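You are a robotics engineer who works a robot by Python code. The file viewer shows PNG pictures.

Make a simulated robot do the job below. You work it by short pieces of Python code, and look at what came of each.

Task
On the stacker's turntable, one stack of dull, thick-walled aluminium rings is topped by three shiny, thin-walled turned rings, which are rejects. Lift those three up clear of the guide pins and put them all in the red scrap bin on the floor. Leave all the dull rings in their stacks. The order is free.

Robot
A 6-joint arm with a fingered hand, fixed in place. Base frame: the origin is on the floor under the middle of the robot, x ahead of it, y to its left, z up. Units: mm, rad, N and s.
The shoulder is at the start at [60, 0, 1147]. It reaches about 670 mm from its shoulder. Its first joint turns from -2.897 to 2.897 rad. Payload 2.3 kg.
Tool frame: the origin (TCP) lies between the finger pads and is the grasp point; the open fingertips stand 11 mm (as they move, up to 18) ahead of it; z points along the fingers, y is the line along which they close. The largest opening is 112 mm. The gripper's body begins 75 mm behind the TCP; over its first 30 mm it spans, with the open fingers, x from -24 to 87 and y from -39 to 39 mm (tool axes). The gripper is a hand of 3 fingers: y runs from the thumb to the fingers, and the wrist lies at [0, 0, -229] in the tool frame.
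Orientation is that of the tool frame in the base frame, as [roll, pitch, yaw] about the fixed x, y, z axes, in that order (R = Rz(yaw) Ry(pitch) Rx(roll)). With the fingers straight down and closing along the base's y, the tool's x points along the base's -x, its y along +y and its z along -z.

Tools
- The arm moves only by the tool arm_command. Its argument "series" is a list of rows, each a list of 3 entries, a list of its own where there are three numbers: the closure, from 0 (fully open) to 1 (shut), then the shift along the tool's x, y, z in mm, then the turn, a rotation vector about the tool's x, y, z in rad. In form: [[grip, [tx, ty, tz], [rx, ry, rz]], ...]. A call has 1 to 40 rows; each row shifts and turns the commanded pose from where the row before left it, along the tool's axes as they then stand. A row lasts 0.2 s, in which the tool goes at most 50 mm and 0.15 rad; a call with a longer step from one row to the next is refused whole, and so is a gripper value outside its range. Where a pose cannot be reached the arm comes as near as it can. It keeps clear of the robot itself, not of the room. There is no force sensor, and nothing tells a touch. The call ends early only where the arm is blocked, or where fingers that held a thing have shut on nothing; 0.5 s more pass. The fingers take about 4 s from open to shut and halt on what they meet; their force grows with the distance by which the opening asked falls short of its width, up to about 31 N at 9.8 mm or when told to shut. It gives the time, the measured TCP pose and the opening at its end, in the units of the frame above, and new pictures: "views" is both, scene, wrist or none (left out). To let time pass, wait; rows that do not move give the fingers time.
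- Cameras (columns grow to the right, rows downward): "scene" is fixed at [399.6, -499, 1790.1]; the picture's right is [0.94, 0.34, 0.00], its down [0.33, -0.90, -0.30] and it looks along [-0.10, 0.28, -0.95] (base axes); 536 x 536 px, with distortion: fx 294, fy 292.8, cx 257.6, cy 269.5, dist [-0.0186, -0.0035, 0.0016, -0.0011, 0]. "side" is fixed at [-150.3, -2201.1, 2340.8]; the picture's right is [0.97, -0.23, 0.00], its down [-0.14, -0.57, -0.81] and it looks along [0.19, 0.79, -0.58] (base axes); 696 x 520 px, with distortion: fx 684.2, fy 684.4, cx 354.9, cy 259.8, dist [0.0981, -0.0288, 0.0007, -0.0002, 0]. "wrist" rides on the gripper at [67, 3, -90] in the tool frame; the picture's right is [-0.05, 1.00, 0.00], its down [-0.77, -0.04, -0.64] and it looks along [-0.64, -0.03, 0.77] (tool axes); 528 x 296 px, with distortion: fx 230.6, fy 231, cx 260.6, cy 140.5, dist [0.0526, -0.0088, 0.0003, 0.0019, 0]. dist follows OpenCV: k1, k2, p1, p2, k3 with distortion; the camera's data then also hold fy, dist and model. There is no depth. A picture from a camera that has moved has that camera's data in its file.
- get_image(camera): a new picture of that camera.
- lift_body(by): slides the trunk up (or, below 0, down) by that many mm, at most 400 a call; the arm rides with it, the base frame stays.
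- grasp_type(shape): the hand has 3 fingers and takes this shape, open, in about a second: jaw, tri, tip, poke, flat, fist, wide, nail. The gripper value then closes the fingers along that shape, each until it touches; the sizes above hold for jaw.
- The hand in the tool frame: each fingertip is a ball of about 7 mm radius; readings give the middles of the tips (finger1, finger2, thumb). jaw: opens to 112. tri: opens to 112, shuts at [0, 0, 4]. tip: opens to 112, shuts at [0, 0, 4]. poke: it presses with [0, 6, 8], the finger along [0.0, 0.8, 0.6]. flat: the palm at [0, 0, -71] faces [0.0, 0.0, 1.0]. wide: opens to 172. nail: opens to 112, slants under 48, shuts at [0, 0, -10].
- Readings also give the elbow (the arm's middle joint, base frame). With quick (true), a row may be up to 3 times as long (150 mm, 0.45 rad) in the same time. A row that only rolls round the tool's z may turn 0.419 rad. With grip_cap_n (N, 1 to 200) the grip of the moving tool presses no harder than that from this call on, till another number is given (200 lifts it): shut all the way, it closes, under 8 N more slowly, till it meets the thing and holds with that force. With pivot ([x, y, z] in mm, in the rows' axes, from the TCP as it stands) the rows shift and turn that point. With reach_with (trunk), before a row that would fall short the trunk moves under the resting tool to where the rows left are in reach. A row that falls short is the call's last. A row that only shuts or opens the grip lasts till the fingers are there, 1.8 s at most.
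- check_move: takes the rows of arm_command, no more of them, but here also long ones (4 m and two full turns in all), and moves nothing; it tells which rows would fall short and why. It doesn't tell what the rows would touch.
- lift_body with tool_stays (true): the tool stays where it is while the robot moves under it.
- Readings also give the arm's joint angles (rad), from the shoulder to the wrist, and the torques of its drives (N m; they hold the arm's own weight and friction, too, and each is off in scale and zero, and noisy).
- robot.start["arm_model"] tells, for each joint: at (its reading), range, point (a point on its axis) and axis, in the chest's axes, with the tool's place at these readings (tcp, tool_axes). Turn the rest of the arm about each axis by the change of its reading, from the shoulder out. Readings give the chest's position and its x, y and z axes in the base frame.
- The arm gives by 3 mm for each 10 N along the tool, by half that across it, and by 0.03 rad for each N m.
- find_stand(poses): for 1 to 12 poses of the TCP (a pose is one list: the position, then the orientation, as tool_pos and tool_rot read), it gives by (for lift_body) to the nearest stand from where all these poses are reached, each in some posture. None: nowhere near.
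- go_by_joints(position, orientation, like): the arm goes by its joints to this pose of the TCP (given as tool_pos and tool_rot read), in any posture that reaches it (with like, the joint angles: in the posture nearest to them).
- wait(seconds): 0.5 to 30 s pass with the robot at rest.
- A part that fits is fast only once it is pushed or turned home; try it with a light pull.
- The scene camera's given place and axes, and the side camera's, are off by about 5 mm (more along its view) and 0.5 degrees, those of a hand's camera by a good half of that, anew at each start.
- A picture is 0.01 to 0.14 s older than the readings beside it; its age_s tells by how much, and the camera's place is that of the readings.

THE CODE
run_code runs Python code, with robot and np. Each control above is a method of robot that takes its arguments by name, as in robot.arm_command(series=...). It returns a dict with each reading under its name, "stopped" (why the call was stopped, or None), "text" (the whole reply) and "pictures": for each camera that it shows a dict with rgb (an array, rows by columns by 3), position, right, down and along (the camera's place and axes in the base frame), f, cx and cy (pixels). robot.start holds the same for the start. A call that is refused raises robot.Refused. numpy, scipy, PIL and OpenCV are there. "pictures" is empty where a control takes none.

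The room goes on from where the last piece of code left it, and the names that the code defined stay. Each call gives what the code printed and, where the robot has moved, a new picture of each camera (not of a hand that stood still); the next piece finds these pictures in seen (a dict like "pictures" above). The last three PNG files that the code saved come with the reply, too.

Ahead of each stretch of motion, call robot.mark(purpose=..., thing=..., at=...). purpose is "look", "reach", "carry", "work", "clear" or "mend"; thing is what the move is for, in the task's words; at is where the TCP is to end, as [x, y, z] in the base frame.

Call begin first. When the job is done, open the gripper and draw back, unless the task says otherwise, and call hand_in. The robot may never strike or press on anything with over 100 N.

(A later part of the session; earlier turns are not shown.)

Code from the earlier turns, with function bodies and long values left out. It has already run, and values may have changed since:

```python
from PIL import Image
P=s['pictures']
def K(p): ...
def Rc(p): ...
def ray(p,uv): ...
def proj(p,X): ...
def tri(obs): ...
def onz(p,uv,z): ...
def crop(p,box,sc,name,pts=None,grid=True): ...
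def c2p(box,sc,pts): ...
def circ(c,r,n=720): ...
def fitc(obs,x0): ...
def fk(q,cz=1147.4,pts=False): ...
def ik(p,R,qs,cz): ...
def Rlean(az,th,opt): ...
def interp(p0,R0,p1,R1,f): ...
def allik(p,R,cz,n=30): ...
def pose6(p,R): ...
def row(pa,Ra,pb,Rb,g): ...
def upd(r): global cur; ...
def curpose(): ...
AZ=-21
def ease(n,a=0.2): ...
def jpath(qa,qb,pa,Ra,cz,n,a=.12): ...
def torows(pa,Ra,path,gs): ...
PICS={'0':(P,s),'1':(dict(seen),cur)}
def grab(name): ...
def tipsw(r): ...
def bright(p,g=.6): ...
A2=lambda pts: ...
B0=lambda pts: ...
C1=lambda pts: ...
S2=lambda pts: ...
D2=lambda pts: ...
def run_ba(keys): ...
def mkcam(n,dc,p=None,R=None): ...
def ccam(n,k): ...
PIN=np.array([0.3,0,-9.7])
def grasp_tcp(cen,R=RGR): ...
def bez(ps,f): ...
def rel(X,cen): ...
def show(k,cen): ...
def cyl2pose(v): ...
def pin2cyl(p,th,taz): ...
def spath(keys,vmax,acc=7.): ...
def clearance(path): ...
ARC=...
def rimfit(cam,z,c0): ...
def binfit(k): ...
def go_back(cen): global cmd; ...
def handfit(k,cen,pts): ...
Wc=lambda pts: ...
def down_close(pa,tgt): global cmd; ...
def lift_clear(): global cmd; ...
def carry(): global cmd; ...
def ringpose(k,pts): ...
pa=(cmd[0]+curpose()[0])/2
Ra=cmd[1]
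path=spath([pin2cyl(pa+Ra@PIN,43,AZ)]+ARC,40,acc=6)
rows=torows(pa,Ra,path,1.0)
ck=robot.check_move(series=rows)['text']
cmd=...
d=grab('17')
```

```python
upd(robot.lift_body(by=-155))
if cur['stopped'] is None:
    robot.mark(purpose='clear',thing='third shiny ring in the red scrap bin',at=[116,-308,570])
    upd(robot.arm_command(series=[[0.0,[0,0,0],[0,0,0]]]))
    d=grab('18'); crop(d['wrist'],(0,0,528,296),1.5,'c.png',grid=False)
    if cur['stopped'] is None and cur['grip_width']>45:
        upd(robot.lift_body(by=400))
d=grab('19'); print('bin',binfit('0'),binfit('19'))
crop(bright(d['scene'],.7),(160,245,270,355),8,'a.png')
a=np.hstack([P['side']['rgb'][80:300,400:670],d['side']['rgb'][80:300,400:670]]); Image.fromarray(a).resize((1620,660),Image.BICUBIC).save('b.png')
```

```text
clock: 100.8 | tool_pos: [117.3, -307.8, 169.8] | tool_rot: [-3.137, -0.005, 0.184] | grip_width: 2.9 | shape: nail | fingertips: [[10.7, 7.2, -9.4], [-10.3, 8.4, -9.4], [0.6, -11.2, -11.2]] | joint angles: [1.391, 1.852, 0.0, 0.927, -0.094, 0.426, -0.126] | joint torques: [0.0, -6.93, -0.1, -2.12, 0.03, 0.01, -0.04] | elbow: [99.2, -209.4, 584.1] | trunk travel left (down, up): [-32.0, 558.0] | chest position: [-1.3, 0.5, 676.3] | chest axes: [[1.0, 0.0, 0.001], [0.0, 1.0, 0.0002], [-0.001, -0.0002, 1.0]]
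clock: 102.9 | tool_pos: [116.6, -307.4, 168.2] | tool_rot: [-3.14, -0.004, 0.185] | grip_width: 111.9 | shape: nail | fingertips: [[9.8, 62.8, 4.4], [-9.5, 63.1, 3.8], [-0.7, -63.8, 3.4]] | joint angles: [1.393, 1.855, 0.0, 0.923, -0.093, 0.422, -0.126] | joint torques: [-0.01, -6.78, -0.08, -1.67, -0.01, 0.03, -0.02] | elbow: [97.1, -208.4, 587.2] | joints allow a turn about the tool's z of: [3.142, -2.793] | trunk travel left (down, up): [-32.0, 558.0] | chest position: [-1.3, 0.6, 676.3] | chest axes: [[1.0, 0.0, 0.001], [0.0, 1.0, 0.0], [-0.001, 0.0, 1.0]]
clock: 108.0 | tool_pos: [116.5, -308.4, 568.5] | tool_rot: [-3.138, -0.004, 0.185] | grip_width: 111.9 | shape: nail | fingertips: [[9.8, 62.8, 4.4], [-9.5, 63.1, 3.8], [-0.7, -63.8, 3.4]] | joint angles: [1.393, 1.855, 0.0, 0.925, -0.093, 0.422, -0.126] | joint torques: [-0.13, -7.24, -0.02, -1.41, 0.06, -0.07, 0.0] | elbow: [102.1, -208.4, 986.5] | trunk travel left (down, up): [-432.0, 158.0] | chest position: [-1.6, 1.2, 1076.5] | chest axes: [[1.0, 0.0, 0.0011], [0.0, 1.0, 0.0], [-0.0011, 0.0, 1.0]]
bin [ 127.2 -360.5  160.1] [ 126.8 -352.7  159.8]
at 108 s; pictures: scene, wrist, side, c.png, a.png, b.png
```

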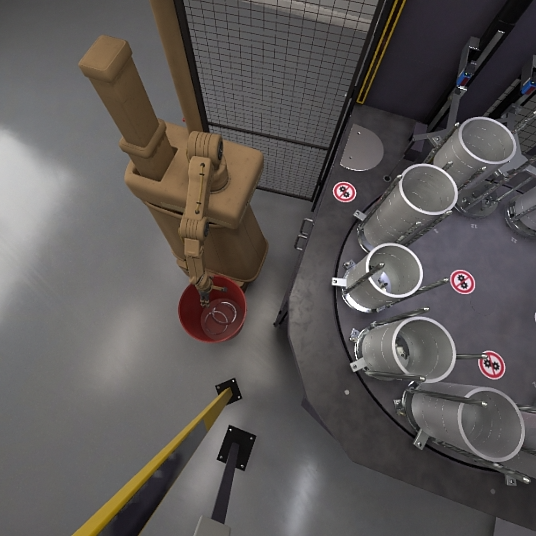

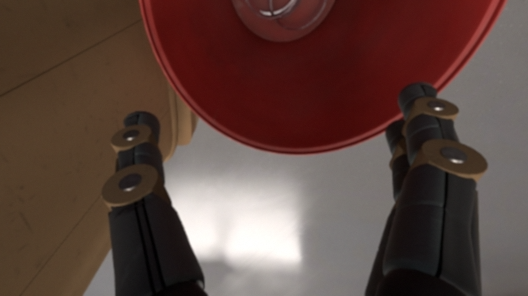

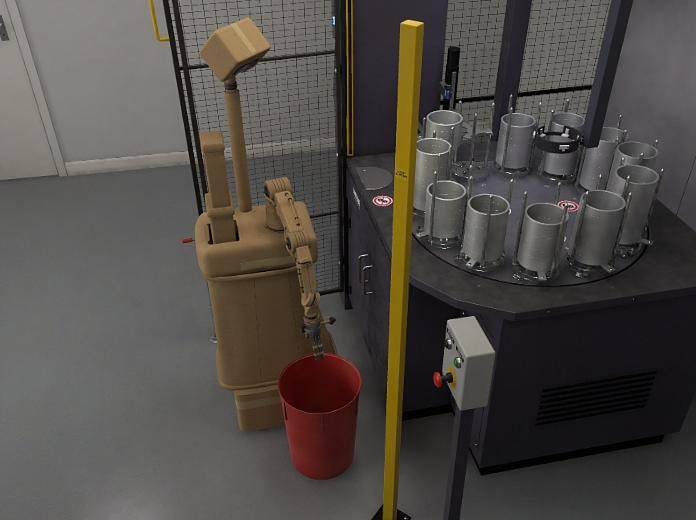

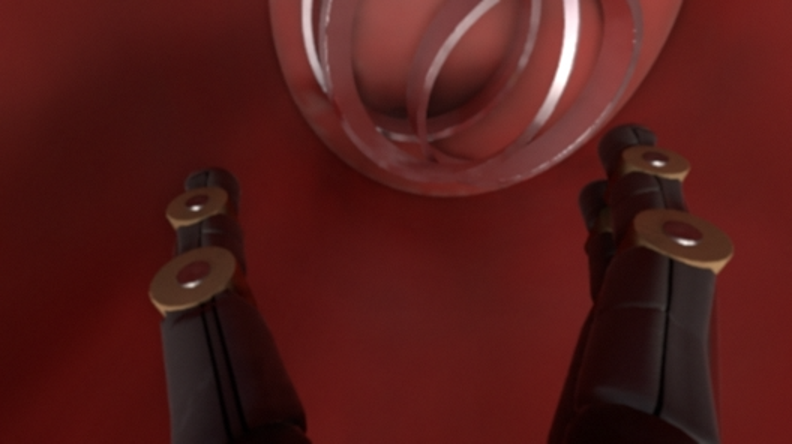

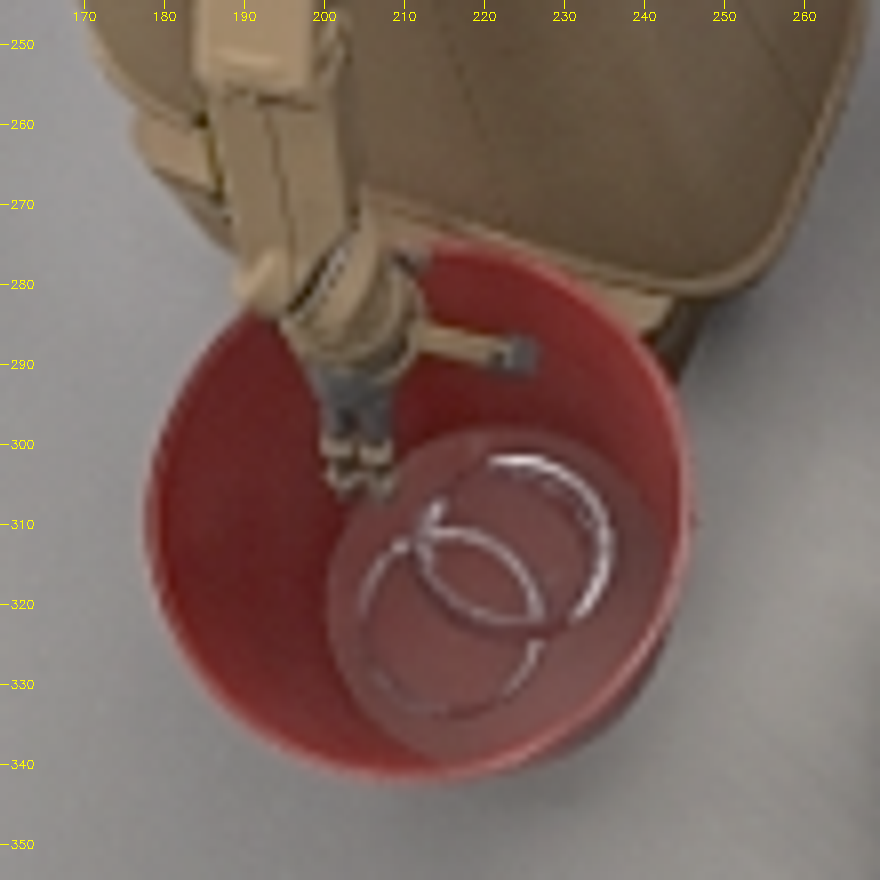

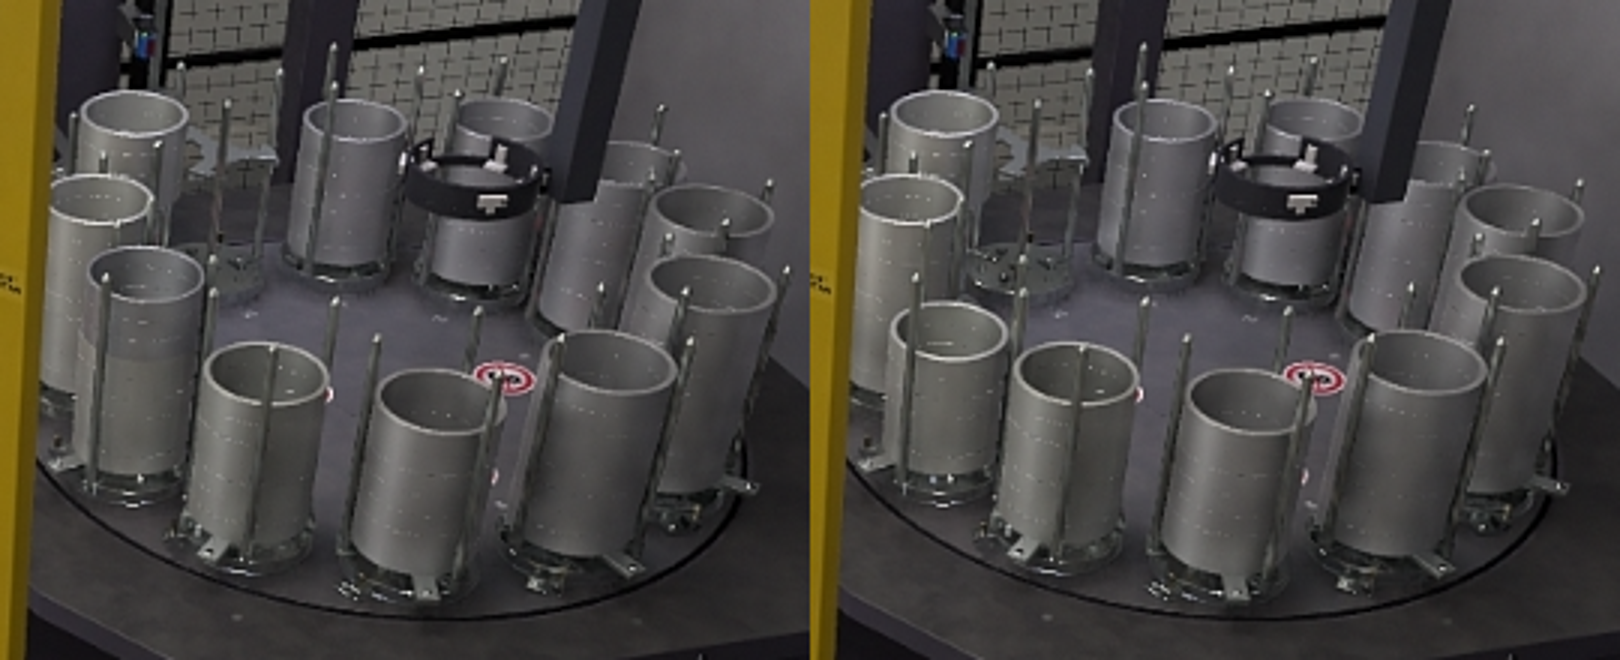

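Request:
hand_in()

```text
Handed in.
```

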